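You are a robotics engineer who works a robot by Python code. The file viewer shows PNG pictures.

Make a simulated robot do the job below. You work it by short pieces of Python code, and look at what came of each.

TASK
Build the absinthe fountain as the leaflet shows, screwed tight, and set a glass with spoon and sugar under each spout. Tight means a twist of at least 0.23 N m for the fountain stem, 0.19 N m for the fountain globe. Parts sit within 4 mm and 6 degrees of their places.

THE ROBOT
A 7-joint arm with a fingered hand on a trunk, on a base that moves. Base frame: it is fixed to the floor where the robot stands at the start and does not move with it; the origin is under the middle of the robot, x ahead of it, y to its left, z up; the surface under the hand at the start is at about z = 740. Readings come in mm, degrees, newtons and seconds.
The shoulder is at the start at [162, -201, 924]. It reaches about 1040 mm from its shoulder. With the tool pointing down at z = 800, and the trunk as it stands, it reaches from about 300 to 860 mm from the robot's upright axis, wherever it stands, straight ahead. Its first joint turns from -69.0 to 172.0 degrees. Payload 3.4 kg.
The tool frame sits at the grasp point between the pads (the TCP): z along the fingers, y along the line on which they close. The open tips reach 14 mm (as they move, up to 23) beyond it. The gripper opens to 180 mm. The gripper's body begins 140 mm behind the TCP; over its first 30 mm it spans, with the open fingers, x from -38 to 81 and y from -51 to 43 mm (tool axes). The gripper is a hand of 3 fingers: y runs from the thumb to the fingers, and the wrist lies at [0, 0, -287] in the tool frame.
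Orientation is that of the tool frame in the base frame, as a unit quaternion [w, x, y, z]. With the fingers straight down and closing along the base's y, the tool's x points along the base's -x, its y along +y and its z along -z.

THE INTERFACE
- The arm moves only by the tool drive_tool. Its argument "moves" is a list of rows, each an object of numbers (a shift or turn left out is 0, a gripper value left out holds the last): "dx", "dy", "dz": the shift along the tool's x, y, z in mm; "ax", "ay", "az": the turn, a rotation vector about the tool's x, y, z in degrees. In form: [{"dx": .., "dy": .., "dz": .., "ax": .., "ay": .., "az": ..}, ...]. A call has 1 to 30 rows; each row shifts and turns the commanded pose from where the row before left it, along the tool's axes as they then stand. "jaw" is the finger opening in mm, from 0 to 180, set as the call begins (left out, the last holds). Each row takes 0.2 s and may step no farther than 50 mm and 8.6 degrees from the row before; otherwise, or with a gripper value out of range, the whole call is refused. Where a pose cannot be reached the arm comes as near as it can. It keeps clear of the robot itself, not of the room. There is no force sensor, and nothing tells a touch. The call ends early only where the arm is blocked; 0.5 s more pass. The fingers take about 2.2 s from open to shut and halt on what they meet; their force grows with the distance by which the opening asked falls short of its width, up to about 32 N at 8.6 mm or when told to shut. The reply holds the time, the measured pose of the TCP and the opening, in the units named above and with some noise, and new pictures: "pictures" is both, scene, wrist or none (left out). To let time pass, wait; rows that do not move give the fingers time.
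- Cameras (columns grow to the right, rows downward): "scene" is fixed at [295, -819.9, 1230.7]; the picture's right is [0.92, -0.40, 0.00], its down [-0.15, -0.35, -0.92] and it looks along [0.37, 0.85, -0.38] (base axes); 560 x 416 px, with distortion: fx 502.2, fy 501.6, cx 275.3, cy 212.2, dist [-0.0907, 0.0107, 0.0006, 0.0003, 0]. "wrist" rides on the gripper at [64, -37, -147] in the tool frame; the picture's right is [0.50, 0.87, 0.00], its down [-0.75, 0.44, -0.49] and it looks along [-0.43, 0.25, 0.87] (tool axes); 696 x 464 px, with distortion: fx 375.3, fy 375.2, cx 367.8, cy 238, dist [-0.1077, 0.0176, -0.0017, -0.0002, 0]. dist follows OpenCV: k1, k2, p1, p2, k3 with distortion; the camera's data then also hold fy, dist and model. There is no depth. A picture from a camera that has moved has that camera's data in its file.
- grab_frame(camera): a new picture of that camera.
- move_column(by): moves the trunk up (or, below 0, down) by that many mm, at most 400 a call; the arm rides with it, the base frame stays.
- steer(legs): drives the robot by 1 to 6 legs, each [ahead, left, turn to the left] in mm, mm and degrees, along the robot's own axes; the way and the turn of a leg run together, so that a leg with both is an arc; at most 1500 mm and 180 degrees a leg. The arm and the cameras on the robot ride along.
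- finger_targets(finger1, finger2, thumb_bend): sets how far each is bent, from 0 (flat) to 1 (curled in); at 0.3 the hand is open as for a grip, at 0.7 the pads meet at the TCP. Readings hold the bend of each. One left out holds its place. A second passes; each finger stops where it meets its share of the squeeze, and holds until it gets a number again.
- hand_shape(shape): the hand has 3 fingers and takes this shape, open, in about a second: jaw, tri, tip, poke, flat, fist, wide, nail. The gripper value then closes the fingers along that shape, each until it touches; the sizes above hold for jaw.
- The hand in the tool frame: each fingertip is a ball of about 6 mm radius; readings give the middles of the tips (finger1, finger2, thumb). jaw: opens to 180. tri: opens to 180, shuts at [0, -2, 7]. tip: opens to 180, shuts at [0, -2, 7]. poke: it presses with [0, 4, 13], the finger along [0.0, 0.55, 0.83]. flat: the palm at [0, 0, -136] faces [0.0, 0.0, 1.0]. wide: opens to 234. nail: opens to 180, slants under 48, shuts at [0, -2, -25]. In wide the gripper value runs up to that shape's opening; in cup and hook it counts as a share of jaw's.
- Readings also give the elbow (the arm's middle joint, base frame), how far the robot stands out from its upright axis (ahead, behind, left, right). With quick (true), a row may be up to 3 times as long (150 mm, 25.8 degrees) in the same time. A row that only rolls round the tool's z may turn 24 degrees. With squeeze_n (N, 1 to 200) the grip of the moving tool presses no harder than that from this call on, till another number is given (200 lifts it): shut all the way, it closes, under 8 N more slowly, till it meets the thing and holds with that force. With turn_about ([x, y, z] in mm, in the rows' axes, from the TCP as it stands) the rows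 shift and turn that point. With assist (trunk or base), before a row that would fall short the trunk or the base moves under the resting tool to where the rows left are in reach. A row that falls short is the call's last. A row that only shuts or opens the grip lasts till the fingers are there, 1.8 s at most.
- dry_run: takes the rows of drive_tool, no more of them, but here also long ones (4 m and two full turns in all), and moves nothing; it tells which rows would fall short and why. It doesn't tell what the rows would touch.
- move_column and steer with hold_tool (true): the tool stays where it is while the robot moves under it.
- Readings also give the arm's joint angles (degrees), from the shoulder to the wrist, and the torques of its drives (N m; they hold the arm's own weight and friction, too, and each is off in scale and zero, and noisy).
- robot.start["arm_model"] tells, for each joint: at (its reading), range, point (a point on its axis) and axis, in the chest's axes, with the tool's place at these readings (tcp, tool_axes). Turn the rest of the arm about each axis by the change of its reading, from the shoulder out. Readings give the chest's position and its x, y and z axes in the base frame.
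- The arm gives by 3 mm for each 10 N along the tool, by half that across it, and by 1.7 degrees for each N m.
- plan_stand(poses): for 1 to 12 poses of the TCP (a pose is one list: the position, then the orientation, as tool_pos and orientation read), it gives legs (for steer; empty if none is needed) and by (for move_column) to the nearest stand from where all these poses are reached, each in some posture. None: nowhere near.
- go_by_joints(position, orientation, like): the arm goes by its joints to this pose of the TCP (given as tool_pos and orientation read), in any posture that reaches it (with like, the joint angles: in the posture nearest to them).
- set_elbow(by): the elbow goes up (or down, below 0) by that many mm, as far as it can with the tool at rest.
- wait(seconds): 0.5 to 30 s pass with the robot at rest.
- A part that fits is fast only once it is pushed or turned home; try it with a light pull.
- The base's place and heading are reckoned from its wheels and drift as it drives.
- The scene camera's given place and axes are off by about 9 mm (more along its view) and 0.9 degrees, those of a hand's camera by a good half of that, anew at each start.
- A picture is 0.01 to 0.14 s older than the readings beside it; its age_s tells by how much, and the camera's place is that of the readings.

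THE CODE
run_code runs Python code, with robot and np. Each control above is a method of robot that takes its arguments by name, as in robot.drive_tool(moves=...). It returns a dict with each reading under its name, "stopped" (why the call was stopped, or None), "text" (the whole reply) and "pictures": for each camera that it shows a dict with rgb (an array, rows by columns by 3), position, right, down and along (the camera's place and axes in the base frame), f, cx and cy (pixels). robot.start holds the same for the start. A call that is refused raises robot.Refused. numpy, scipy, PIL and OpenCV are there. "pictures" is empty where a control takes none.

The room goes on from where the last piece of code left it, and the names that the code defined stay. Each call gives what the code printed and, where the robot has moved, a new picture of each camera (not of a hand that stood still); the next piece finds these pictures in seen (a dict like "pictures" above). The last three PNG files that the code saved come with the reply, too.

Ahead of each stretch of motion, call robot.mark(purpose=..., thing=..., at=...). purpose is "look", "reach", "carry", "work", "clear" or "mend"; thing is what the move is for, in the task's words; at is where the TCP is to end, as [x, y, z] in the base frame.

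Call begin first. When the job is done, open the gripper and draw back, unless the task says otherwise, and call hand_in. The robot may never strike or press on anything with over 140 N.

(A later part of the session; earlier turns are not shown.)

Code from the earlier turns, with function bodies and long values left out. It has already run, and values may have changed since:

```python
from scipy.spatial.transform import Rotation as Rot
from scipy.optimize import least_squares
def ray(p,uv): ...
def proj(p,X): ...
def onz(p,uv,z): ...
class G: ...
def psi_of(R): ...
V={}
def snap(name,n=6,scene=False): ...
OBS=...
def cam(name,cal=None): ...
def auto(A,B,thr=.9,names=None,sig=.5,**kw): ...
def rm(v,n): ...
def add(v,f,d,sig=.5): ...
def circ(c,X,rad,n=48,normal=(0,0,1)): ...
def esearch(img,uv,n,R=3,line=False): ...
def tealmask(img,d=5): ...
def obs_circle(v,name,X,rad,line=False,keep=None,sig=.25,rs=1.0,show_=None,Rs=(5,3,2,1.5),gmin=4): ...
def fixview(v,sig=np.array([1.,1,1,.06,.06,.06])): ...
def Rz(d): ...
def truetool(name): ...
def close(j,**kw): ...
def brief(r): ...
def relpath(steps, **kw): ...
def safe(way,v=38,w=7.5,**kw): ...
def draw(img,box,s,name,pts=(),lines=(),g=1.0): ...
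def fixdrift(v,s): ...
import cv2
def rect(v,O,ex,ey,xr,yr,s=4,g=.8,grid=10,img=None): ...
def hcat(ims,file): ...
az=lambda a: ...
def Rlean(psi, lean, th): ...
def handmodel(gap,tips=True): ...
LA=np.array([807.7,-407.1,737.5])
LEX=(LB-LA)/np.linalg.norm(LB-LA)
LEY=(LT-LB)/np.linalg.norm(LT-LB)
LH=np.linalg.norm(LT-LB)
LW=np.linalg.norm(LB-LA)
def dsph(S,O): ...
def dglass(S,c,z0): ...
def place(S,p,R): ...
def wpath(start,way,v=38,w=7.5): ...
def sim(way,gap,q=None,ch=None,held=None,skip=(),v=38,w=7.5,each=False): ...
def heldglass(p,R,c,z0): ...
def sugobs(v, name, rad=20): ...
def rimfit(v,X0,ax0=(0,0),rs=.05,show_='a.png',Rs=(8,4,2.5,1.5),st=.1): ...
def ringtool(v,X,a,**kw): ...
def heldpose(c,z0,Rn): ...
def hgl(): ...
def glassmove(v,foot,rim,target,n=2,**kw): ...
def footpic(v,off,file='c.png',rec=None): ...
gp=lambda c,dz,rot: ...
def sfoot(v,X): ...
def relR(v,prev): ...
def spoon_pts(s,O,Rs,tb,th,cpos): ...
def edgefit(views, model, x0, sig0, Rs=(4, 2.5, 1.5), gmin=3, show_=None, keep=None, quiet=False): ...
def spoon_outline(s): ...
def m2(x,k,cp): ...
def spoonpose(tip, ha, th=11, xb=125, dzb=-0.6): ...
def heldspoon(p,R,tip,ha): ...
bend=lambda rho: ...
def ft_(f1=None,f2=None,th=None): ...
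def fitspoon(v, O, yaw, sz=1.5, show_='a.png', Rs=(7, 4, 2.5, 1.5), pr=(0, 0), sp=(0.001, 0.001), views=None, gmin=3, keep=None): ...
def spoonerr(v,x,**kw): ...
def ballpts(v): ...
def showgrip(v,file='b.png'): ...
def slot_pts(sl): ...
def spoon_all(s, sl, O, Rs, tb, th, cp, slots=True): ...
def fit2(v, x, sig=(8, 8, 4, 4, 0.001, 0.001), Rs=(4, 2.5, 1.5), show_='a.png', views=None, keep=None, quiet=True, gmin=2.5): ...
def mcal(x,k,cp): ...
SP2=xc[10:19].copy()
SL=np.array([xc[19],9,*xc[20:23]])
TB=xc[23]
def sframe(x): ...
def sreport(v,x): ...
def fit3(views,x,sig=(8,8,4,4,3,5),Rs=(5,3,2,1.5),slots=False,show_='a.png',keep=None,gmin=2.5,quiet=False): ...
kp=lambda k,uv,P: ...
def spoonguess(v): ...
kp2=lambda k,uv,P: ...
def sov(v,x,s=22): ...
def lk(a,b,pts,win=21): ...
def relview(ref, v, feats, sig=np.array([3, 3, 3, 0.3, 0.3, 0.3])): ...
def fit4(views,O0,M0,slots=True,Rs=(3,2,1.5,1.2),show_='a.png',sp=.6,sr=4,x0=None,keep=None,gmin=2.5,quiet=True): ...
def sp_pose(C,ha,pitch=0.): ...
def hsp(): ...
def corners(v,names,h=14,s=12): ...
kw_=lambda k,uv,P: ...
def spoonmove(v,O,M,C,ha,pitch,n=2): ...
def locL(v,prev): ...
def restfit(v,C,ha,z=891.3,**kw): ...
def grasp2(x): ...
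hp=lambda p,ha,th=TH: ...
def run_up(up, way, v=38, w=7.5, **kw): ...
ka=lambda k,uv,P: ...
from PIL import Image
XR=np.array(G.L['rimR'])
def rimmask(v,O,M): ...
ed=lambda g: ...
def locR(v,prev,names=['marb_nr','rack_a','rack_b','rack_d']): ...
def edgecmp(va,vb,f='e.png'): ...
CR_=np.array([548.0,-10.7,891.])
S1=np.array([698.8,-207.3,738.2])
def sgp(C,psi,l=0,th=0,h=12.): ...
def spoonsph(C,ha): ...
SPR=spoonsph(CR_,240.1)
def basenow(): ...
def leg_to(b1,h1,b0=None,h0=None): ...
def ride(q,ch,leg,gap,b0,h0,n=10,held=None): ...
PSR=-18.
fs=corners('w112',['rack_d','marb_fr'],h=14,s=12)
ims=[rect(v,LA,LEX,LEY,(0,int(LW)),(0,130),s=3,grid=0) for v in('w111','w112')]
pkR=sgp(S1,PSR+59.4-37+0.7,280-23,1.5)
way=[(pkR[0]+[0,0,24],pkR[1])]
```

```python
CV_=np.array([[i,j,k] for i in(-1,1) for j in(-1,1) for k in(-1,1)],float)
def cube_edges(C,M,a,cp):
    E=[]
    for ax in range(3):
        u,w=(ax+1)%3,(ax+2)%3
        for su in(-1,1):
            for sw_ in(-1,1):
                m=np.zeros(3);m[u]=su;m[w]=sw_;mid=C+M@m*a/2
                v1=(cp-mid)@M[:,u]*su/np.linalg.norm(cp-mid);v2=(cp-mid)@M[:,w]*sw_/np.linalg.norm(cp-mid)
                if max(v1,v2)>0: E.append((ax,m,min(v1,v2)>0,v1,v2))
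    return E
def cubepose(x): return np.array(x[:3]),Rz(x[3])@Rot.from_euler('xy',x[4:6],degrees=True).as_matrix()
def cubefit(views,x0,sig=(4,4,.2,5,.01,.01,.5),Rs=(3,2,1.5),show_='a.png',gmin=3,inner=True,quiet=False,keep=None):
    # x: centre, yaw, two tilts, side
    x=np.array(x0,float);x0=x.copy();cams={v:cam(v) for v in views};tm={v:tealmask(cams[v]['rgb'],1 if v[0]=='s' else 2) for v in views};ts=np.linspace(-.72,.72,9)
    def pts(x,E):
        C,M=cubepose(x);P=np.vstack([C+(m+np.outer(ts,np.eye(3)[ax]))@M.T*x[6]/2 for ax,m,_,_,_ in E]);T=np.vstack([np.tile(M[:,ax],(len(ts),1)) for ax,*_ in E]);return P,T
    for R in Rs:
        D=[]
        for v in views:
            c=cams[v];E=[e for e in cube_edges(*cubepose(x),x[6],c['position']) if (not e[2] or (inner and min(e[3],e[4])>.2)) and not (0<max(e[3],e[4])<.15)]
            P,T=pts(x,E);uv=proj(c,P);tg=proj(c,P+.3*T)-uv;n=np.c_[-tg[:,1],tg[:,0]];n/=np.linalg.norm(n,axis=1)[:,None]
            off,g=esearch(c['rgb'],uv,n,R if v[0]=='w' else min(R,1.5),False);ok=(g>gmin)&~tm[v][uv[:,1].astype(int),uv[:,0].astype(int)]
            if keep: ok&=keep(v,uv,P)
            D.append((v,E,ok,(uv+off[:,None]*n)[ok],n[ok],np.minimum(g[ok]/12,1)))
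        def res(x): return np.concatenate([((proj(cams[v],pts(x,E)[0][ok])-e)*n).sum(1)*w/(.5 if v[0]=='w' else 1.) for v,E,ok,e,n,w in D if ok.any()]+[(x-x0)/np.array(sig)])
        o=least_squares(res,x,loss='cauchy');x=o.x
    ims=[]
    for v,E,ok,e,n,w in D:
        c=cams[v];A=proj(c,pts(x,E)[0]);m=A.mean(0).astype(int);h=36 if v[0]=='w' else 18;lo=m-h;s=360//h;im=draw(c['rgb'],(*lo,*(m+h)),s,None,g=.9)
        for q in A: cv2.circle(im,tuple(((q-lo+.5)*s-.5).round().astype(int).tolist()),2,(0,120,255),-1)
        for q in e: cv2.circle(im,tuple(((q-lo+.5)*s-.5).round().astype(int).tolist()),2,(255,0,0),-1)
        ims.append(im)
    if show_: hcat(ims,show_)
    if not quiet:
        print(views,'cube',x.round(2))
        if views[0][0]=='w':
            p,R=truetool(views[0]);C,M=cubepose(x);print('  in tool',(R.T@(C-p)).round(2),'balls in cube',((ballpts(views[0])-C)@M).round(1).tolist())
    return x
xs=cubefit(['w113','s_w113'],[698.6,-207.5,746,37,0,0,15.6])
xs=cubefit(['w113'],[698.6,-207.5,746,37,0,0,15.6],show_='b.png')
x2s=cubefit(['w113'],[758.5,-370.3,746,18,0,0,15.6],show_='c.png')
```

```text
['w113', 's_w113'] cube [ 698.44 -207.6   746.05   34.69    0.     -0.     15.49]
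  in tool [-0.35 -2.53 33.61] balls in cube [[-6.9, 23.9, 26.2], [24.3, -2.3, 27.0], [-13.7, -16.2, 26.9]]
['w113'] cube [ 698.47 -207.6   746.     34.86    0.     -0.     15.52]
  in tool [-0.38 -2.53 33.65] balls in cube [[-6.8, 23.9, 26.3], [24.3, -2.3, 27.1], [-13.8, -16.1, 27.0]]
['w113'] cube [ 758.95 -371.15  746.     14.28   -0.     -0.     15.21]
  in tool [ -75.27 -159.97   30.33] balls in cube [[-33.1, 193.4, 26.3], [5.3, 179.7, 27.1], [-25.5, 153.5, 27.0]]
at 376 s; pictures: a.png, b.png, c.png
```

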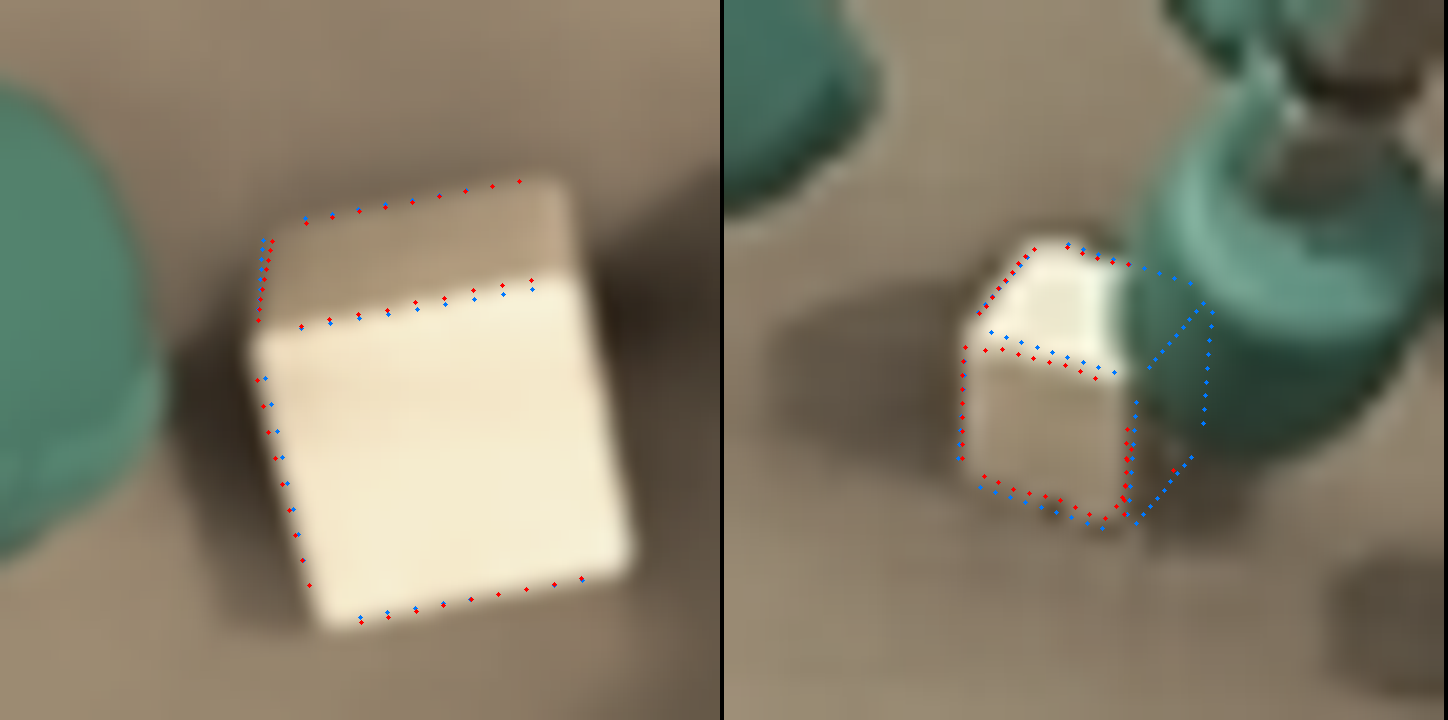

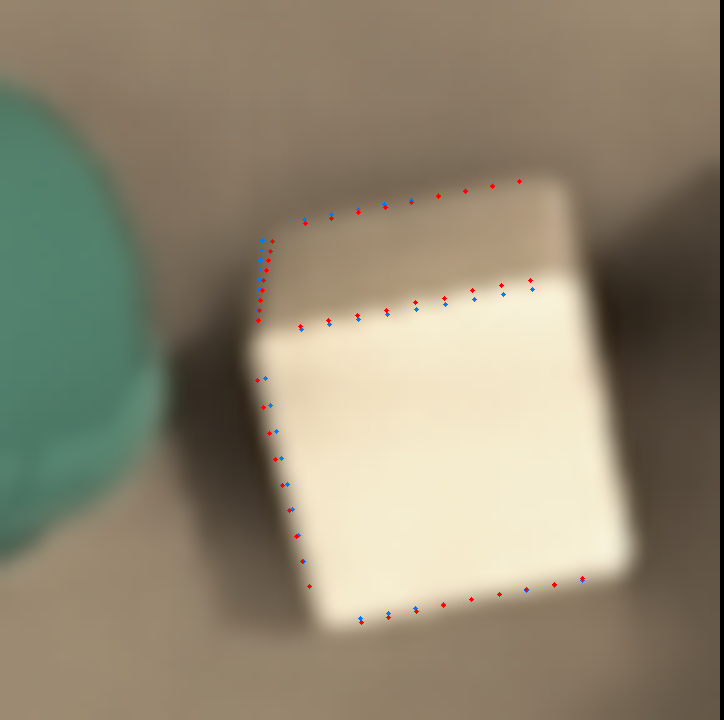

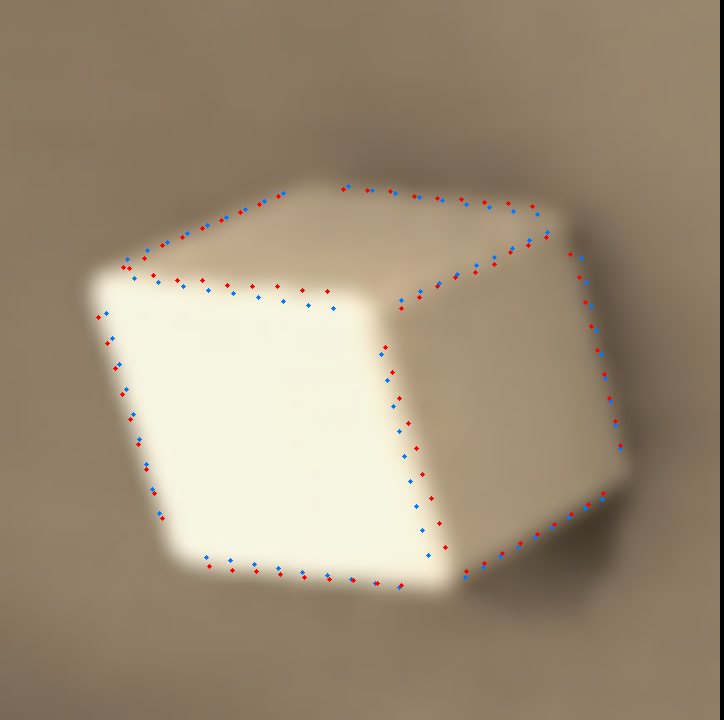

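```python
def topfit(v,x0,sig=(4,4,.01,8,.01,.01,1),**kw):
    global cube_edges
    ce=cube_edges
    cube_edges=lambda C,M,a,cp:[(e[0],e[1],False,1,1) for e in ce(C,M,a,cp) if e[1][2]==1]
    try: return cubefit([v],x0,sig,**kw)
    finally: cube_edges=ce
xs=topfit('w113',[698.6,-207.5,745.7,37,0,0,15.6]);topfit('w113',[758.5,-370.3,745.7,18,0,0,15.6],show_='c.png');topfit('w112',[758.5,-370.3,745.7,18,0,0,15.6],show_=None);topfit('w112',[698.5,-208.3,745.7,37,0,0,15.6],show_=None)
p,R=truetool('w113')
def cubemove(v,x,off,zball):
    p,R=truetool(v);pn=np.r_[x[:2],zball]-R@np.r_[off,7.];return pn-p
d=cubemove('w113',xs,[0,1.5],750.2);print(d)
relpath([(d*[1,1,0]+[0,0,-10],1),([0,0,d[2]+10],2)])
snap('w114',12,True);xs=topfit('w114',xs);print(truetool('w114')[0])
Image.fromarray(draw(cam('s_w114')['rgb'],(315,270,395,335),12,None,g=.8)).save('b.png')
```

```text
['w113'] cube [ 698.35 -207.6   745.7    36.52   -0.      0.     16.  ]
  in tool [-0.25 -2.54 33.95] balls in cube [[-6.1, 24.0, 26.6], [24.3, -3.1, 27.4], [-14.2, -15.8, 27.3]]
['w113'] cube [ 758.62 -370.85  745.7    17.74   -0.      0.     16.06]
  in tool [ -74.91 -159.7    30.63] balls in cube [[-21.1, 194.6, 26.6], [16.3, 178.7, 27.4], [-16.0, 154.4, 27.3]]
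['w112'] cube [ 758.27 -370.66  745.7    17.3     0.      0.     16.03]
  in tool [ -71.4  -150.61  187.22] balls in cube [[-20.4, 179.7, 182.8], [11.9, 165.6, 183.5], [-22.1, 130.9, 182.3]]
['w112'] cube [ 698.16 -207.84  745.7    36.68   -0.      0.     15.97]
  in tool [  4.37   5.51 190.39] balls in cube [[-8.6, 9.8, 182.8], [17.1, -14.2, 183.5], [-26.5, -35.7, 182.3]]
[  0.09  -3.43 -22.54]
t 377.2 world [ 699.53 -212.01  757.6 ] err [ 0.68 -1.11 -1.06] psi 5.1 roterr [ 0.14 -0.06  0.02] gap 35.8 
  q [64.6, 49.0, -108.0, 78.6, 78.4, -49.6, -33.1] tau [19.6, 4.13, 7.21, 0.1, -0.69, 0.07, -0.05] elbow [453.6, -367.3, 1281.1] 
  tips [[20.1, 12.0, 7.6], [-20.6, 11.9, 7.0], [-0.3, -23.1, 6.2]] 
  dF [-1.53 -0.46  2.68  0.21  0.02  0.03]
['w114'] cube [ 698.81 -209.42  745.7    36.84   -0.      0.     15.88]
  in tool [ 1.    2.24 11.95] balls in cube [[-7.8, 20.0, 4.5], [22.4, -7.3, 5.3], [-16.1, -19.8, 5.2]]
[ 699.53 -212.01  757.6 ]
at 377 s; pictures: scene, wrist, c.png, a.png, b.png
```

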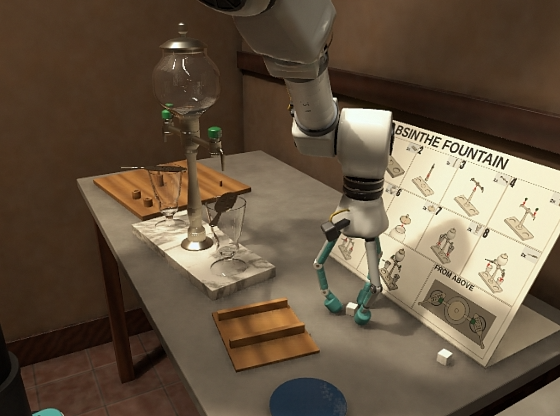

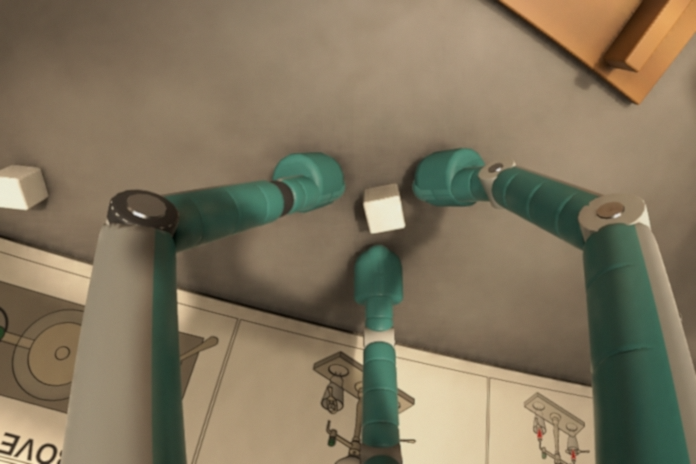

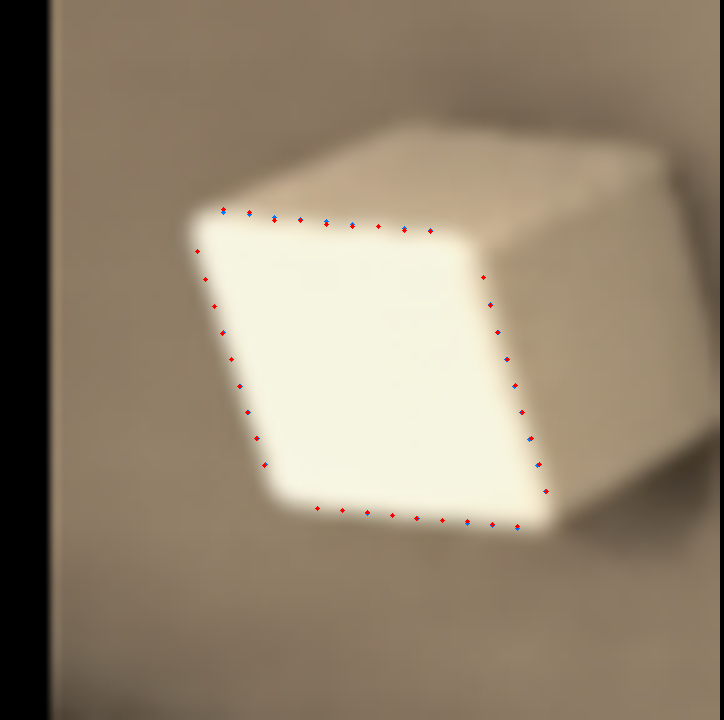

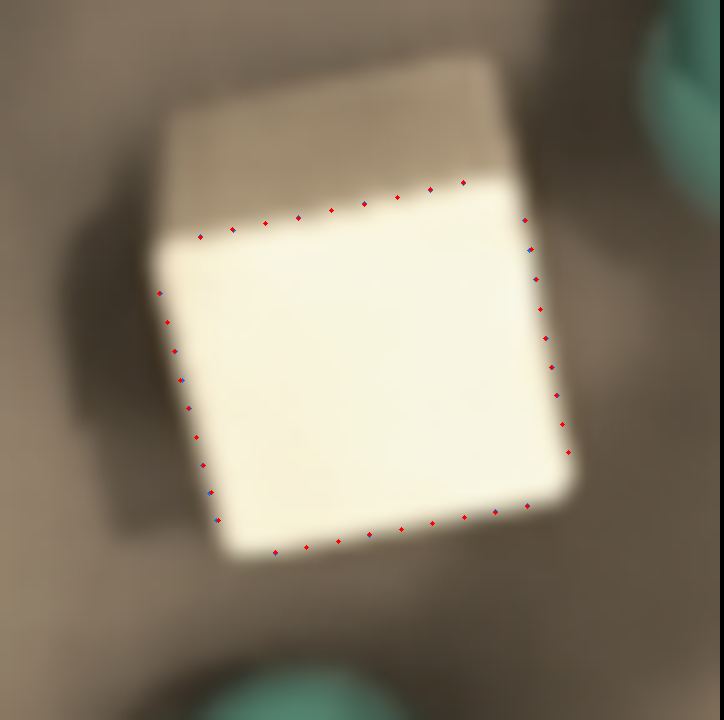

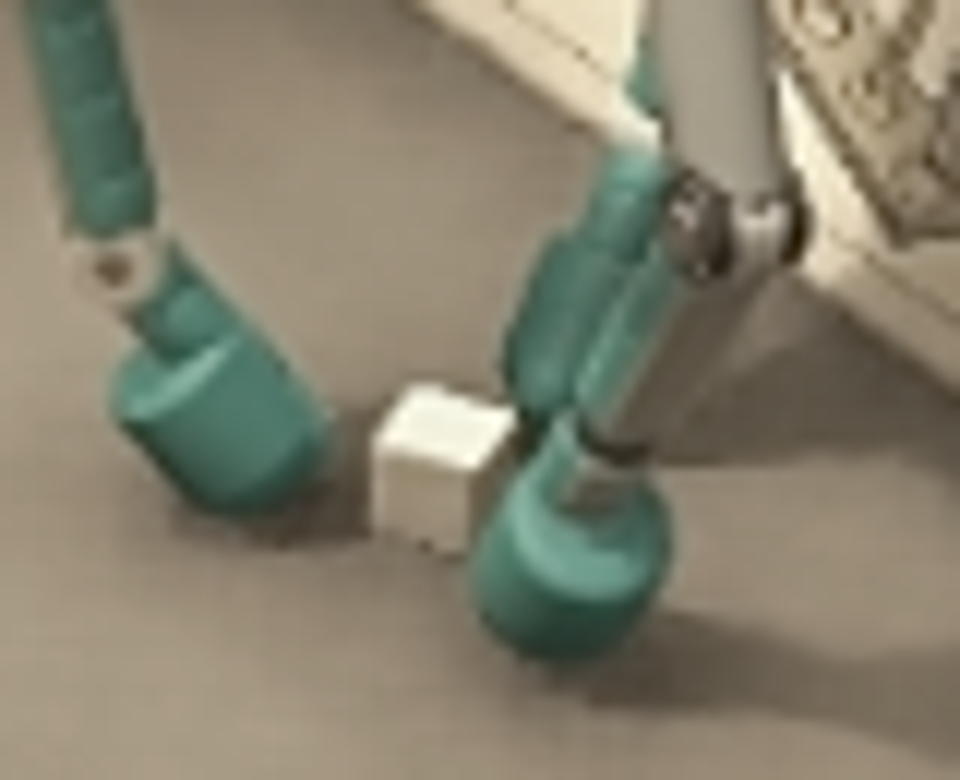

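```python
def overlay_scene(v,x,box,s=14,f='b.png'):
    c=cam('s_'+v);C,M=cubepose(x);L=[]
    for ax,m,*_ in cube_edges(C,M,15.3,c['position']): L.append(proj(c,[C+M@(m+t*np.eye(3)[ax])*15.3/2 for t in(-1,1)]))
    for b in ballpts(v): L.append(circ(c,b,6,normal=b-c['position']))
    Image.fromarray(draw(c['rgb'],box,s,None,lines=L,g=.8)).save(f)
G.L['sug1']=np.array([698.35,-207.6,753.7]);G.L['sug2']=np.array([758.5,-370.8,753.7])
rm('w114','sug1');OBS.append(('w114','sug1',tuple(proj(cam('w114'),xs[:3]+[0,0,xs[6]/2])[0]),.2))
x2t=topfit('w114',[758.9,-372.5,745.7,18,0,0,16],show_=None) if False else None
auto('w113','w114',names=['rack_d'])
# leaflet and table features
c3=cam('w113');g=cv2.cvtColor(c3['rgb'],cv2.COLOR_RGB2GRAY);m=np.zeros_like(g);m[300:440,185:345]=1;m[360:450,420:575]=1;m[260:400,5:70]=1;m[10:110,520:660]=1
pts=cv2.goodFeaturesToTrack(g,60,.02,8,mask=m).reshape(-1,2);nL=np.cross(LEX,LEY)
def onleaf(c,u):
    o,d=ray(c,u);return o+d*((LA-o)@nL)/(d@nL)
X=np.array([onleaf(c3,u) if u[1]>200 else onz(c3,u,743.2) for u in pts]);keep_=(pts[:,1]>200)
X=X[keep_];pts=pts[keep_]
uv0=proj(cam('w114'),X);ga,gb=[cv2.cvtColor(V[v][0]['rgb'],cv2.COLOR_RGB2GRAY) for v in('w113','w114')]
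p1,st,er=cv2.calcOpticalFlowPyrLK(ga,gb,pts.reshape(-1,1,2).astype(np.float32),uv0.reshape(-1,1,2).astype(np.float32),winSize=(13,13),maxLevel=1,flags=cv2.OPTFLOW_USE_INITIAL_FLOW);p1=p1.reshape(-1,2);ok=(st.ravel()>0)&(np.linalg.norm(p1-uv0,axis=1)<6)&(p1[:,1]<455)&(p1[:,0]>8)
os_=[o for o in OBS if o[0]=='w114']
def res(d):
    G.cal['view']['w114']=d;c=cam('w114');return np.r_[((proj(c,X[ok])-p1[ok])/.5).ravel(),((proj(c,[G.L[o[1]] for o in os_])-[o[2] for o in os_])/np.array([o[3] for o in os_])[:,None]).ravel(),d/[2,2,2,.1,.1,.1]]
o=least_squares(res,np.zeros(6),loss='cauchy');res(o.x);print(ok.sum(),o.x,np.median(np.abs(o.fun)),truetool('w114')[0])
xs=topfit('w114',[698.4,-207.6,745.7,37,0,0,16],show_=None)
overlay_scene('w114',xs,(315,280,385,335))
```

```text
rack_d [637.3  102.22] d [-4.91 -1.38] 0.99 
40 [ 1.47  0.6  -0.03  0.13  0.11  0.15] 0.30000486561380946 [ 698.93 -210.31  757.81]
['w114'] cube [ 698.29 -207.65  745.7    36.73    0.      0.     15.89]
  in tool [ 0.9   2.29 12.16] balls in cube [[-7.9, 20.0, 4.8], [22.3, -7.3, 5.4], [-16.2, -19.8, 5.3]]
at 377 s; pictures: b.png
```

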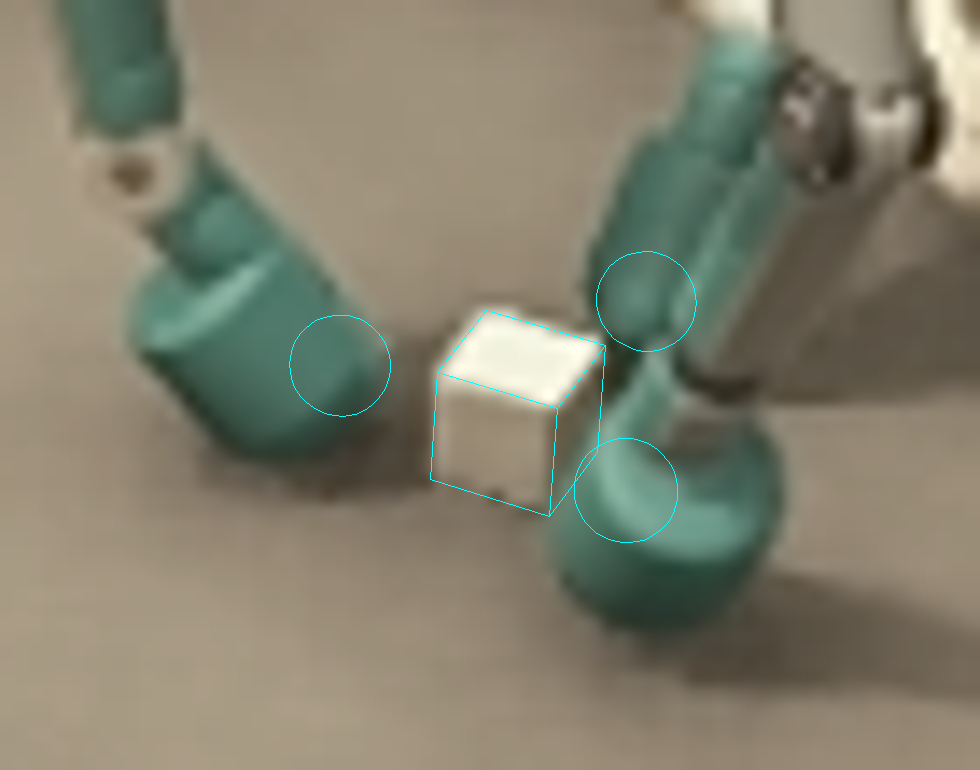

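```python
relpath([([-0.8,0.7,-1.1],1)])
r=close(12,squeeze_n=5);brief(r)
snap('w115',12,True)
def leafloc(v,ref,mask,names=()):
    c3=cam(ref);g=cv2.cvtColor(c3['rgb'],cv2.COLOR_RGB2GRAY);m=np.zeros_like(g)
    for a in mask: m[a[1]:a[3],a[0]:a[2]]=1
    m&=~tealmask(c3['rgb'],8)&~tealmask(cam(v)['rgb'],8)
    pts=cv2.goodFeaturesToTrack(g,60,.02,8,mask=m).reshape(-1,2);X=np.array([onleaf(c3,u) for u in pts]);G.cal['view'][v]=np.zeros(6)
    uv0=proj(cam(v),X);gb=cv2.cvtColor(V[v][0]['rgb'],cv2.COLOR_RGB2GRAY)
    p1,st,er=cv2.calcOpticalFlowPyrLK(g,gb,pts.reshape(-1,1,2).astype(np.float32),uv0.reshape(-1,1,2).astype(np.float32),winSize=(13,13),maxLevel=1,flags=cv2.OPTFLOW_USE_INITIAL_FLOW);p1=p1.reshape(-1,2);ok=(st.ravel()>0)&(np.linalg.norm(p1-uv0,axis=1)<7)&(p1[:,1]<455)&(p1[:,0]>8)
    if names: auto(ref,v,names=names)
    os_=[o for o in OBS if o[0]==v]
    def res(d):
        G.cal['view'][v]=d;c=cam(v);return np.r_[((proj(c,X[ok])-p1[ok])/.3).ravel(),((proj(c,[G.L[o[1]] for o in os_])-[o[2] for o in os_])/np.array([o[3] for o in os_])[:,None]).ravel() if os_ else [],d/[2,2,2,.15,.15,.15]]
    o=least_squares(res,np.zeros(6),loss='cauchy');res(o.x);print(v,ok.sum(),o.x,np.median(np.abs(o.fun)).round(2),'tool',truetool(v)[0])
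leafloc('w115','w114',[(190,320,345,455),(420,360,550,455),(5,260,65,400)],['rack_d'])
xs2=topfit('w115',xs)
overlay_scene('w115',xs2,(315,280,385,335))
```

```text
t 377.7 world [ 698.09 -210.23  757.57] err [ 0.04 -0.02  0.01] psi 5.1 roterr [ 0.08 -0.08 -0.02] gap 35.8 
  q [64.6, 49.0, -108.0, 78.6, 78.3, -49.5, -33.0] tau [19.51, 4.5, 6.69, 1.22, -0.59, 0.02, -0.05] elbow [453.6, -367.3, 1281.1] 
  tips [[20.1, 12.0, 7.6], [-20.6, 11.9, 7.0], [-0.3, -23.1, 6.2]] 
  dF [ 5.    0.12 -2.89 -0.07  1.25  0.02]
t 378.9 q7 -32.9 tau7 -0.08 gap 18.9 rad [13.5 13.3 14.4] lat [ 0.3 -0.6 -0.3] tipz [6.1 6.6 5.7] pos [701.7, -209.7, 757.7] 
rack_d [637.71 103.03] d [ 0.69 -1.54] 1.00 
w115 33 [-0.28  0.52  0.57  0.14  0.02  0.15] 0.2 tool [ 698.56 -210.21  757.19]
['w115'] cube [ 699.43 -208.67  745.7    39.08    0.      0.     16.09]
  in tool [-0.7   1.33 11.53] balls in cube [[-5.0, 12.6, 5.5], [11.5, -3.2, 5.1], [-11.4, -11.1, 5.4]]
at 379 s; pictures: scene, wrist, a.png, b.png
```

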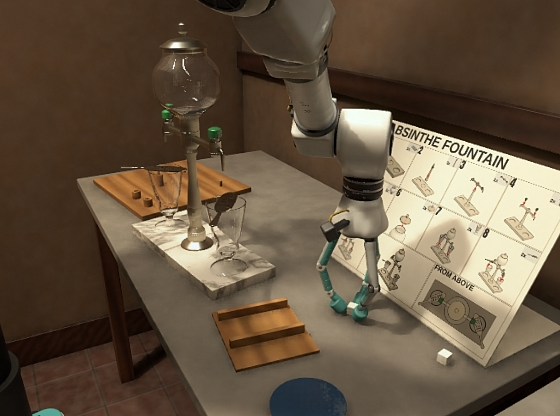

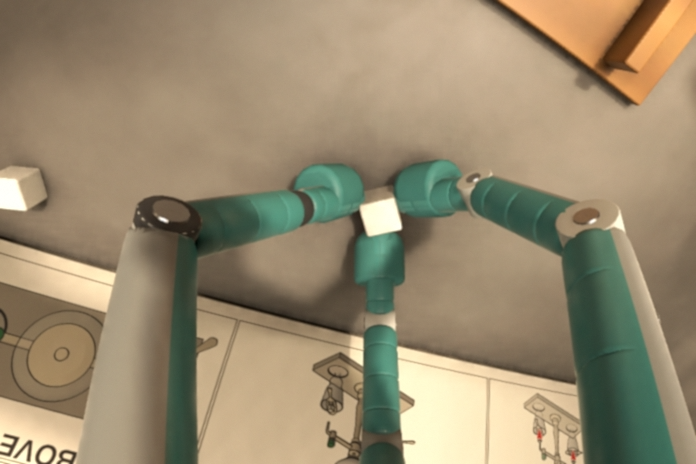

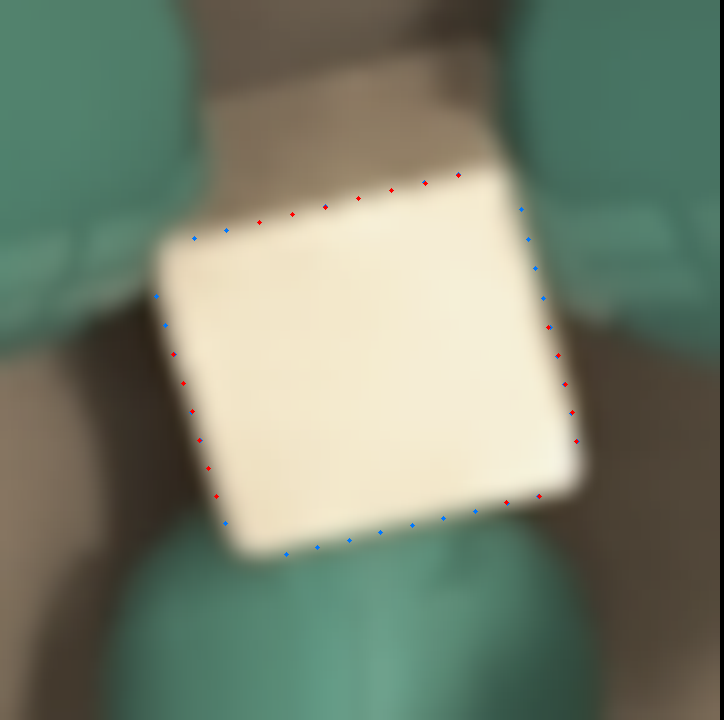

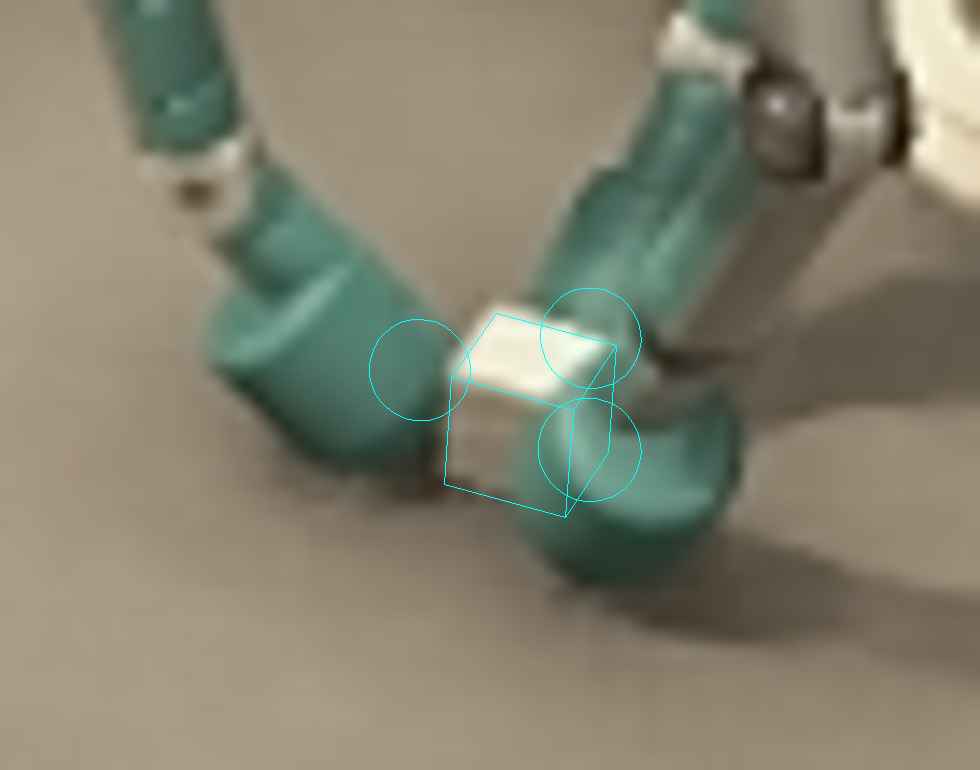

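```python
robot.mark(purpose='carry',thing='sugar cube',at=[548,-11,911])
relpath([([0,0,5],1),([0,0,11],1)])
snap('w116',12,True)
leafloc('w116','w115',[(190,320,345,455),(420,360,550,455),(5,260,65,400)],['rack_d'])
x0=xs2.copy();x0[:3]+=truetool('w116')[0]-truetool('w115')[0]
xs3=cubefit(['w116','s_w116'],x0,sig=(3,3,3,5,2,2,.2),inner=True)
xs4=topfit('w116',x0,show_=None)
overlay_scene('w116',xs4,(315,275,385,330))
hcat([draw(cam(v)['rgb'],(345,170,420,250),8,None,g=.9) for v in ('w115','w116')],'c.png')
```

```text
t 379.8 world [ 699.35 -209.26  773.53] err [ 1.3   0.94 -0.03] psi 5.0 roterr [ 0.23 -0.05 -0.05] gap 17.8 
  q [67.4, 50.5, -109.6, 81.6, 78.5, -50.5, -31.7] tau [20.81, 5.52, 6.52, 1.06, -0.49, -0.13, -0.03] elbow [451.3, -373.7, 1293.0] 
  tips [[11.6, 7.0, 6.1], [-11.2, 7.2, 6.6], [0.1, -13.9, 6.7]] 
  dF [ 2.43  0.71 -3.19 -0.18  0.52  0.06]
rack_d [616.11  94.2 ] d [-0.13 -0.3 ] 0.99 
w116 35 [-0.1  -0.02 -0.39 -0.02 -0.05  0.17] 0.33 tool [ 699.3  -209.52  773.87]
['w116', 's_w116'] cube [ 700.35 -207.71  762.31   39.3     0.11   -1.87   15.88]
  in tool [-0.84  1.63 11.61] balls in cube [[-5.0, 12.5, 5.7], [11.4, -3.4, 4.8], [-11.5, -10.5, 4.9]]
['w116'] cube [ 700.   -207.84  762.39   39.13    0.      0.     16.1 ]
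  in tool [-0.5   1.48 11.53] balls in cube [[-4.9, 12.3, 5.5], [11.6, -3.5, 5.1], [-11.3, -10.6, 4.5]]
at 380 s; pictures: scene, wrist, a.png, b.png, c.png
```

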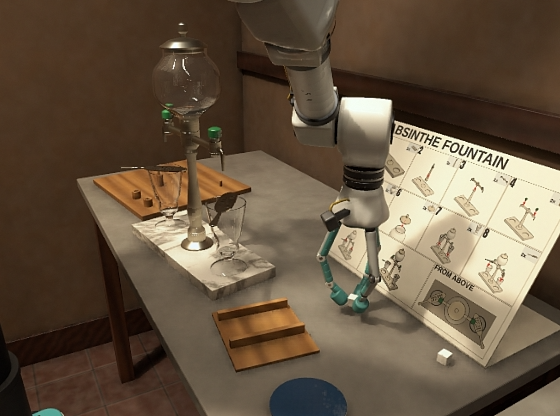

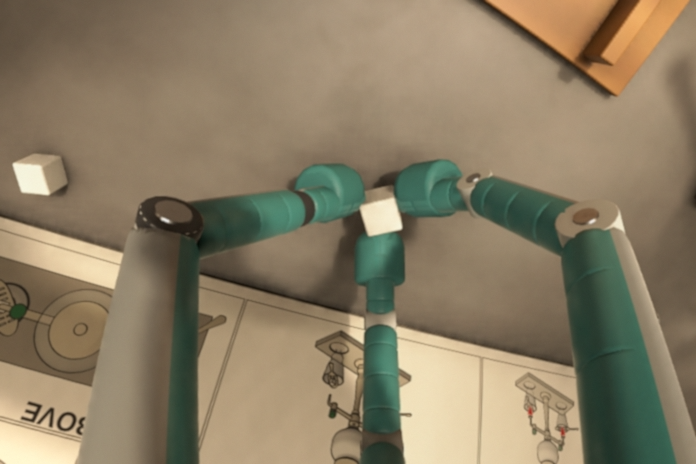

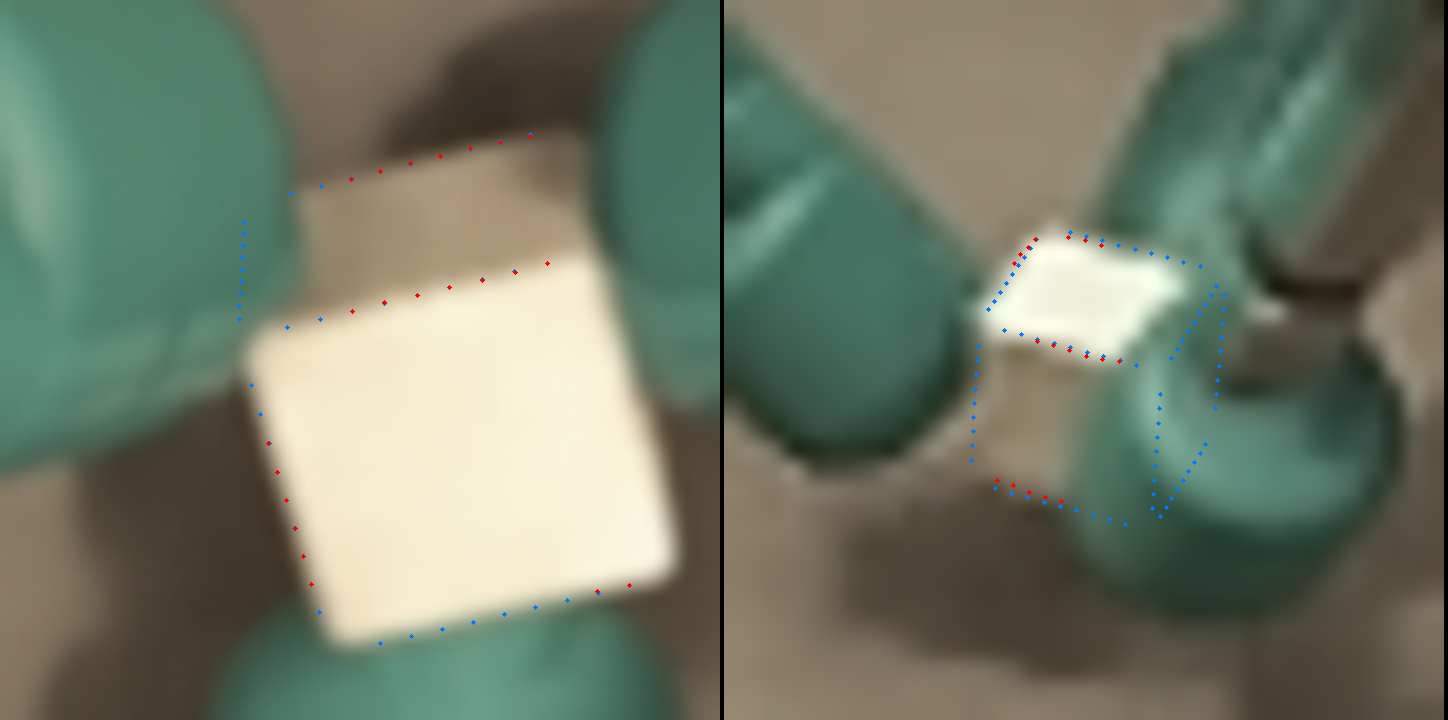

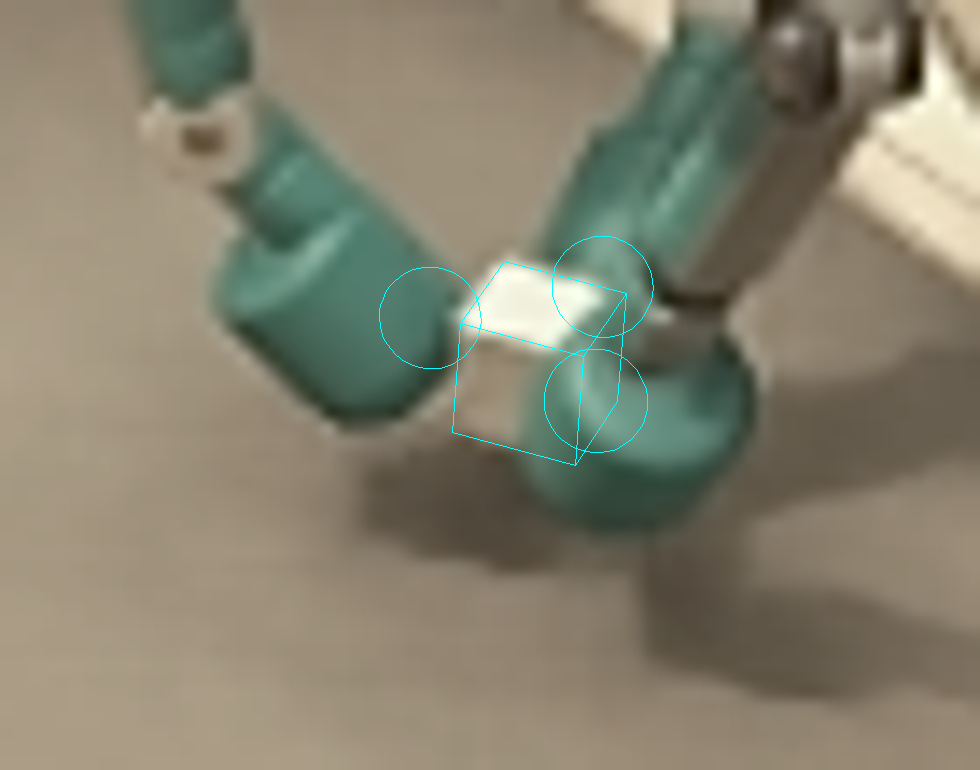

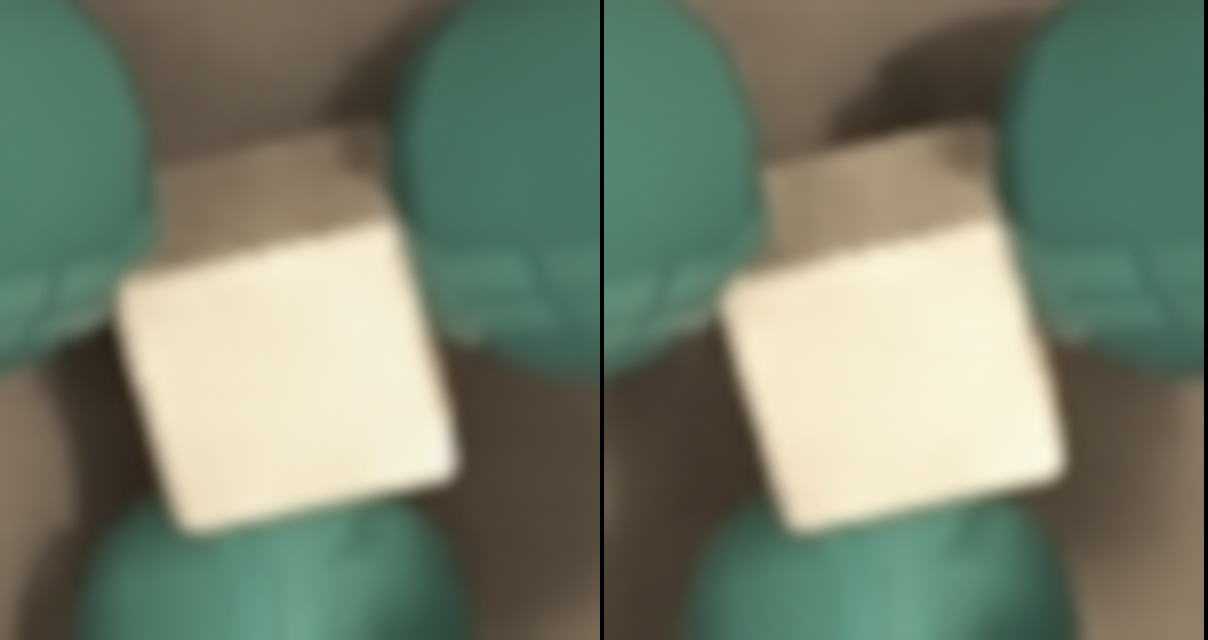

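```python
p,R=truetool('w116');Cc,Mc=cubepose(xs4);Oc=R.T@(Cc-p);Mcu=R.T@Mc
def cube_pose(C,yaw,l,th):
    psi=psi_c-(yaw-yaw_c);R=Rlean(psi,l,th);return np.array(C,float)-R@Oc,R
psi_c=psi_of(R);yaw_c=xs4[3]
TR=np.array([547.7,-10.5,899.9])
plR=cube_pose(TR,60.3,280,3.5);print(plR[0],psi_of(plR[1]))
hc=np.r_[Oc,11][None]
wayR=[([698,-208,815],R),([655,-180,888],Rlean(-6,270,2.5)),(plR[0]+az(284.4)*105+[0,0,16],plR[1]),(plR[0]+az(284.4)*55+[0,0,14],plR[1])]
sim(wayR,17,held=hc,v=34)
ps=wpath((p,R),wayR,10,3);H=np.vstack([handmodel(17),hc]);print([round(float(dsph(place(H,a,b),SPR)),1) for a,b in ps][-12:])
r=safe(wayR,34,7)
snap('w117',12,True)
Image.fromarray(draw(cam('w117')['rgb'],(0,0,696,464),2,None,pts=[proj(cam('w117'),G.L[k])[0] for k in ['sug2','rack_a','rack_b','rack_c','rack_d','marb_nr','marb_fr']],lines=[circ(cam('w117'),XR,35.9)],g=.8)).save('b.png')
```

```text
[547.75 -12.75 911.31] -15.94885029756752
9 rows; arm-F,hand-F,held-F,leaf,glass,zmin,qmargin [104.  34.  48.  70.  20. 775.  22.] ikerr 0.0 end q [  79.   56. -109.  122.   70.  -67.  -20.] sw 9 end [104.  34.  48. 242.  20. 903.  22.]
[79.0, 70.6, 62.7, 55.8, 49.8, 44.7, 40.1, 35.8, 30.7, 25.6, 20.8, 18.8]
t 382.0 world [562.83 -65.75 926.67] err [1.4  0.26 1.36] psi -15.9 roterr [-0.14 -0.12  0.06] gap 17.2 
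  q [78.0, 56.8, -107.9, 122.7, 69.0, -67.3, -19.9] tau [17.08, 1.84, 8.24, 2.34, -0.67, 0.11, -0.09] elbow [447.0, -401.9, 1344.0] 
  tips [[12.3, 6.0, 7.2], [-11.2, 7.2, 6.6], [0.1, -13.9, 6.7]]
at 382 s; pictures: scene, wrist, b.png
```

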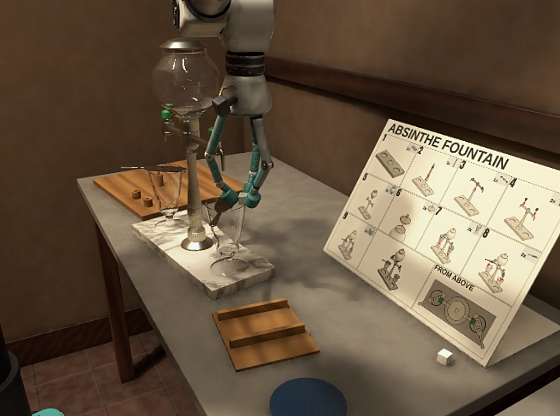

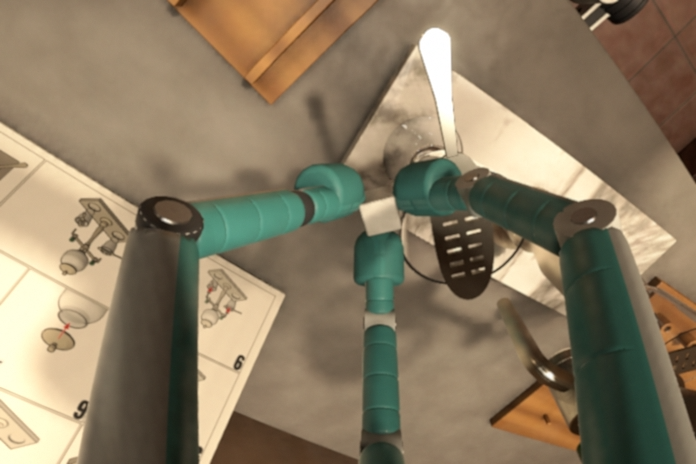

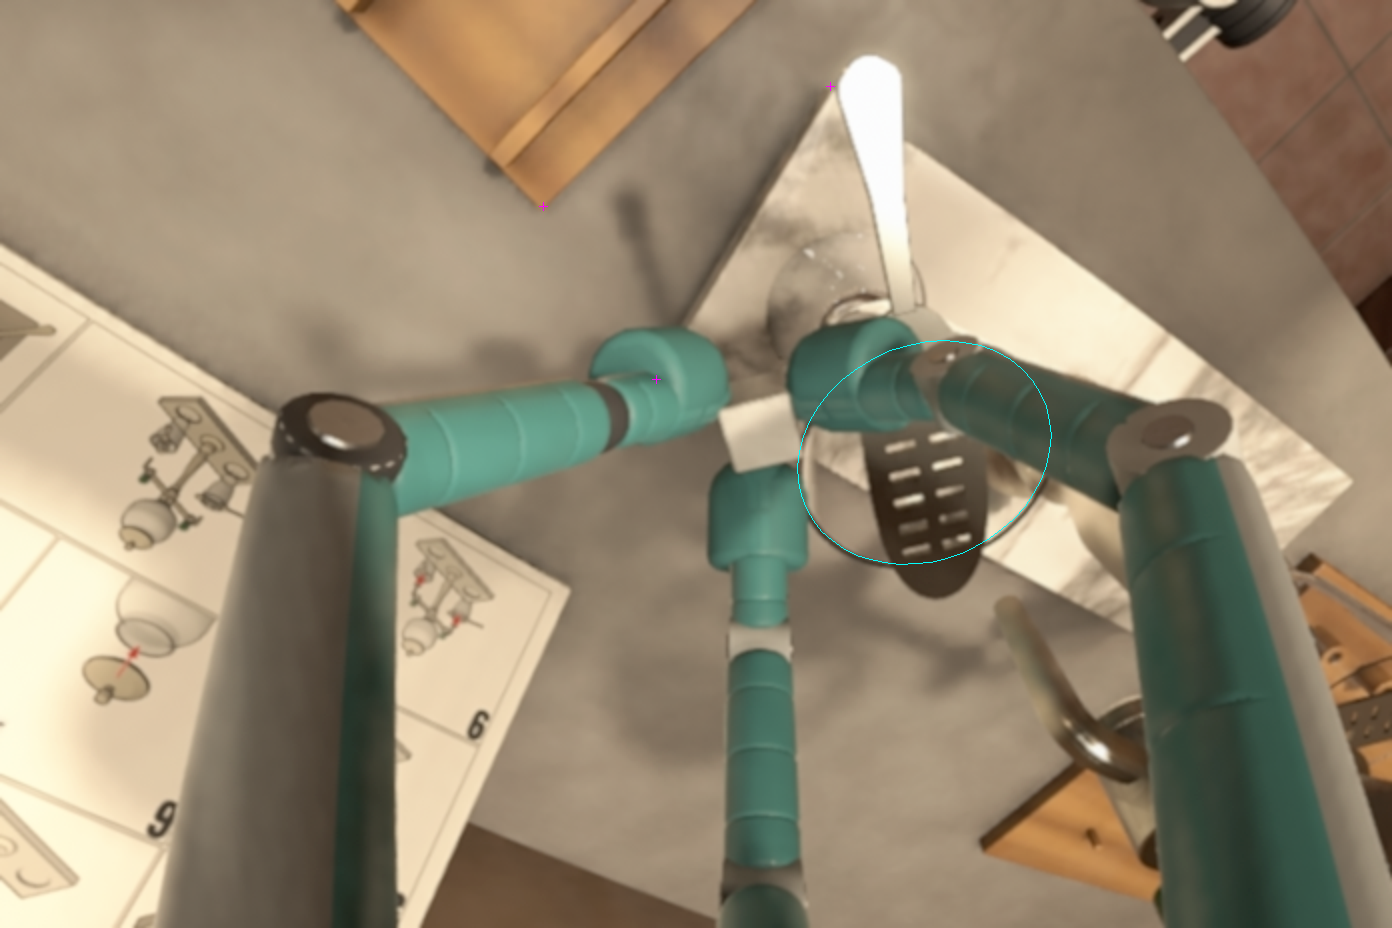

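```python
v='w117'
auto('w116',v,names=['rack_d'],thr=.8)
def rimkeep(v,C,ha):
    c=cam(v);P,_=spoon_all(SP2,SL,np.array(C)-az(ha)*47.3,Rz(ha),TB,TB,c['position'],False);m=np.zeros(c['rgb'].shape[:2],np.uint8);cv2.fillConvexPoly(m,cv2.convexHull(proj(c,P[np.linalg.norm(P-P[0],axis=1)<96]).astype(np.int32)),1)
    p,R=truetool(v);cv2.fillConvexPoly(m,cv2.convexHull(proj(c,p+(Oc+CV_@Mcu.T*8)@R.T).astype(np.int32)),1)
    m=cv2.dilate(m,np.ones((7,7),np.uint8))|tealmask(c['rgb'],5).astype(np.uint8)
    return lambda I,T,uv:(m[uv[:,1].astype(int).clip(0,463),uv[:,0].astype(int).clip(0,695)]==0)&~((uv[:,0]>445)&(uv[:,0]<500)&(uv[:,1]<205))
obs_circle(v,'rimR',G.L['rimR'],35.9,line=True,keep=rimkeep(v,CR_,240),show_='c.png')
fs=corners(v,['marb_nl','marb_nr','rack_d'])
```

```text
rack_d [270.02 103.23] d [-1.39  0.54] 0.75 skip
w117 rimR [547.27  -9.47  36.49]
at 382 s; pictures: c.png, b.png
```

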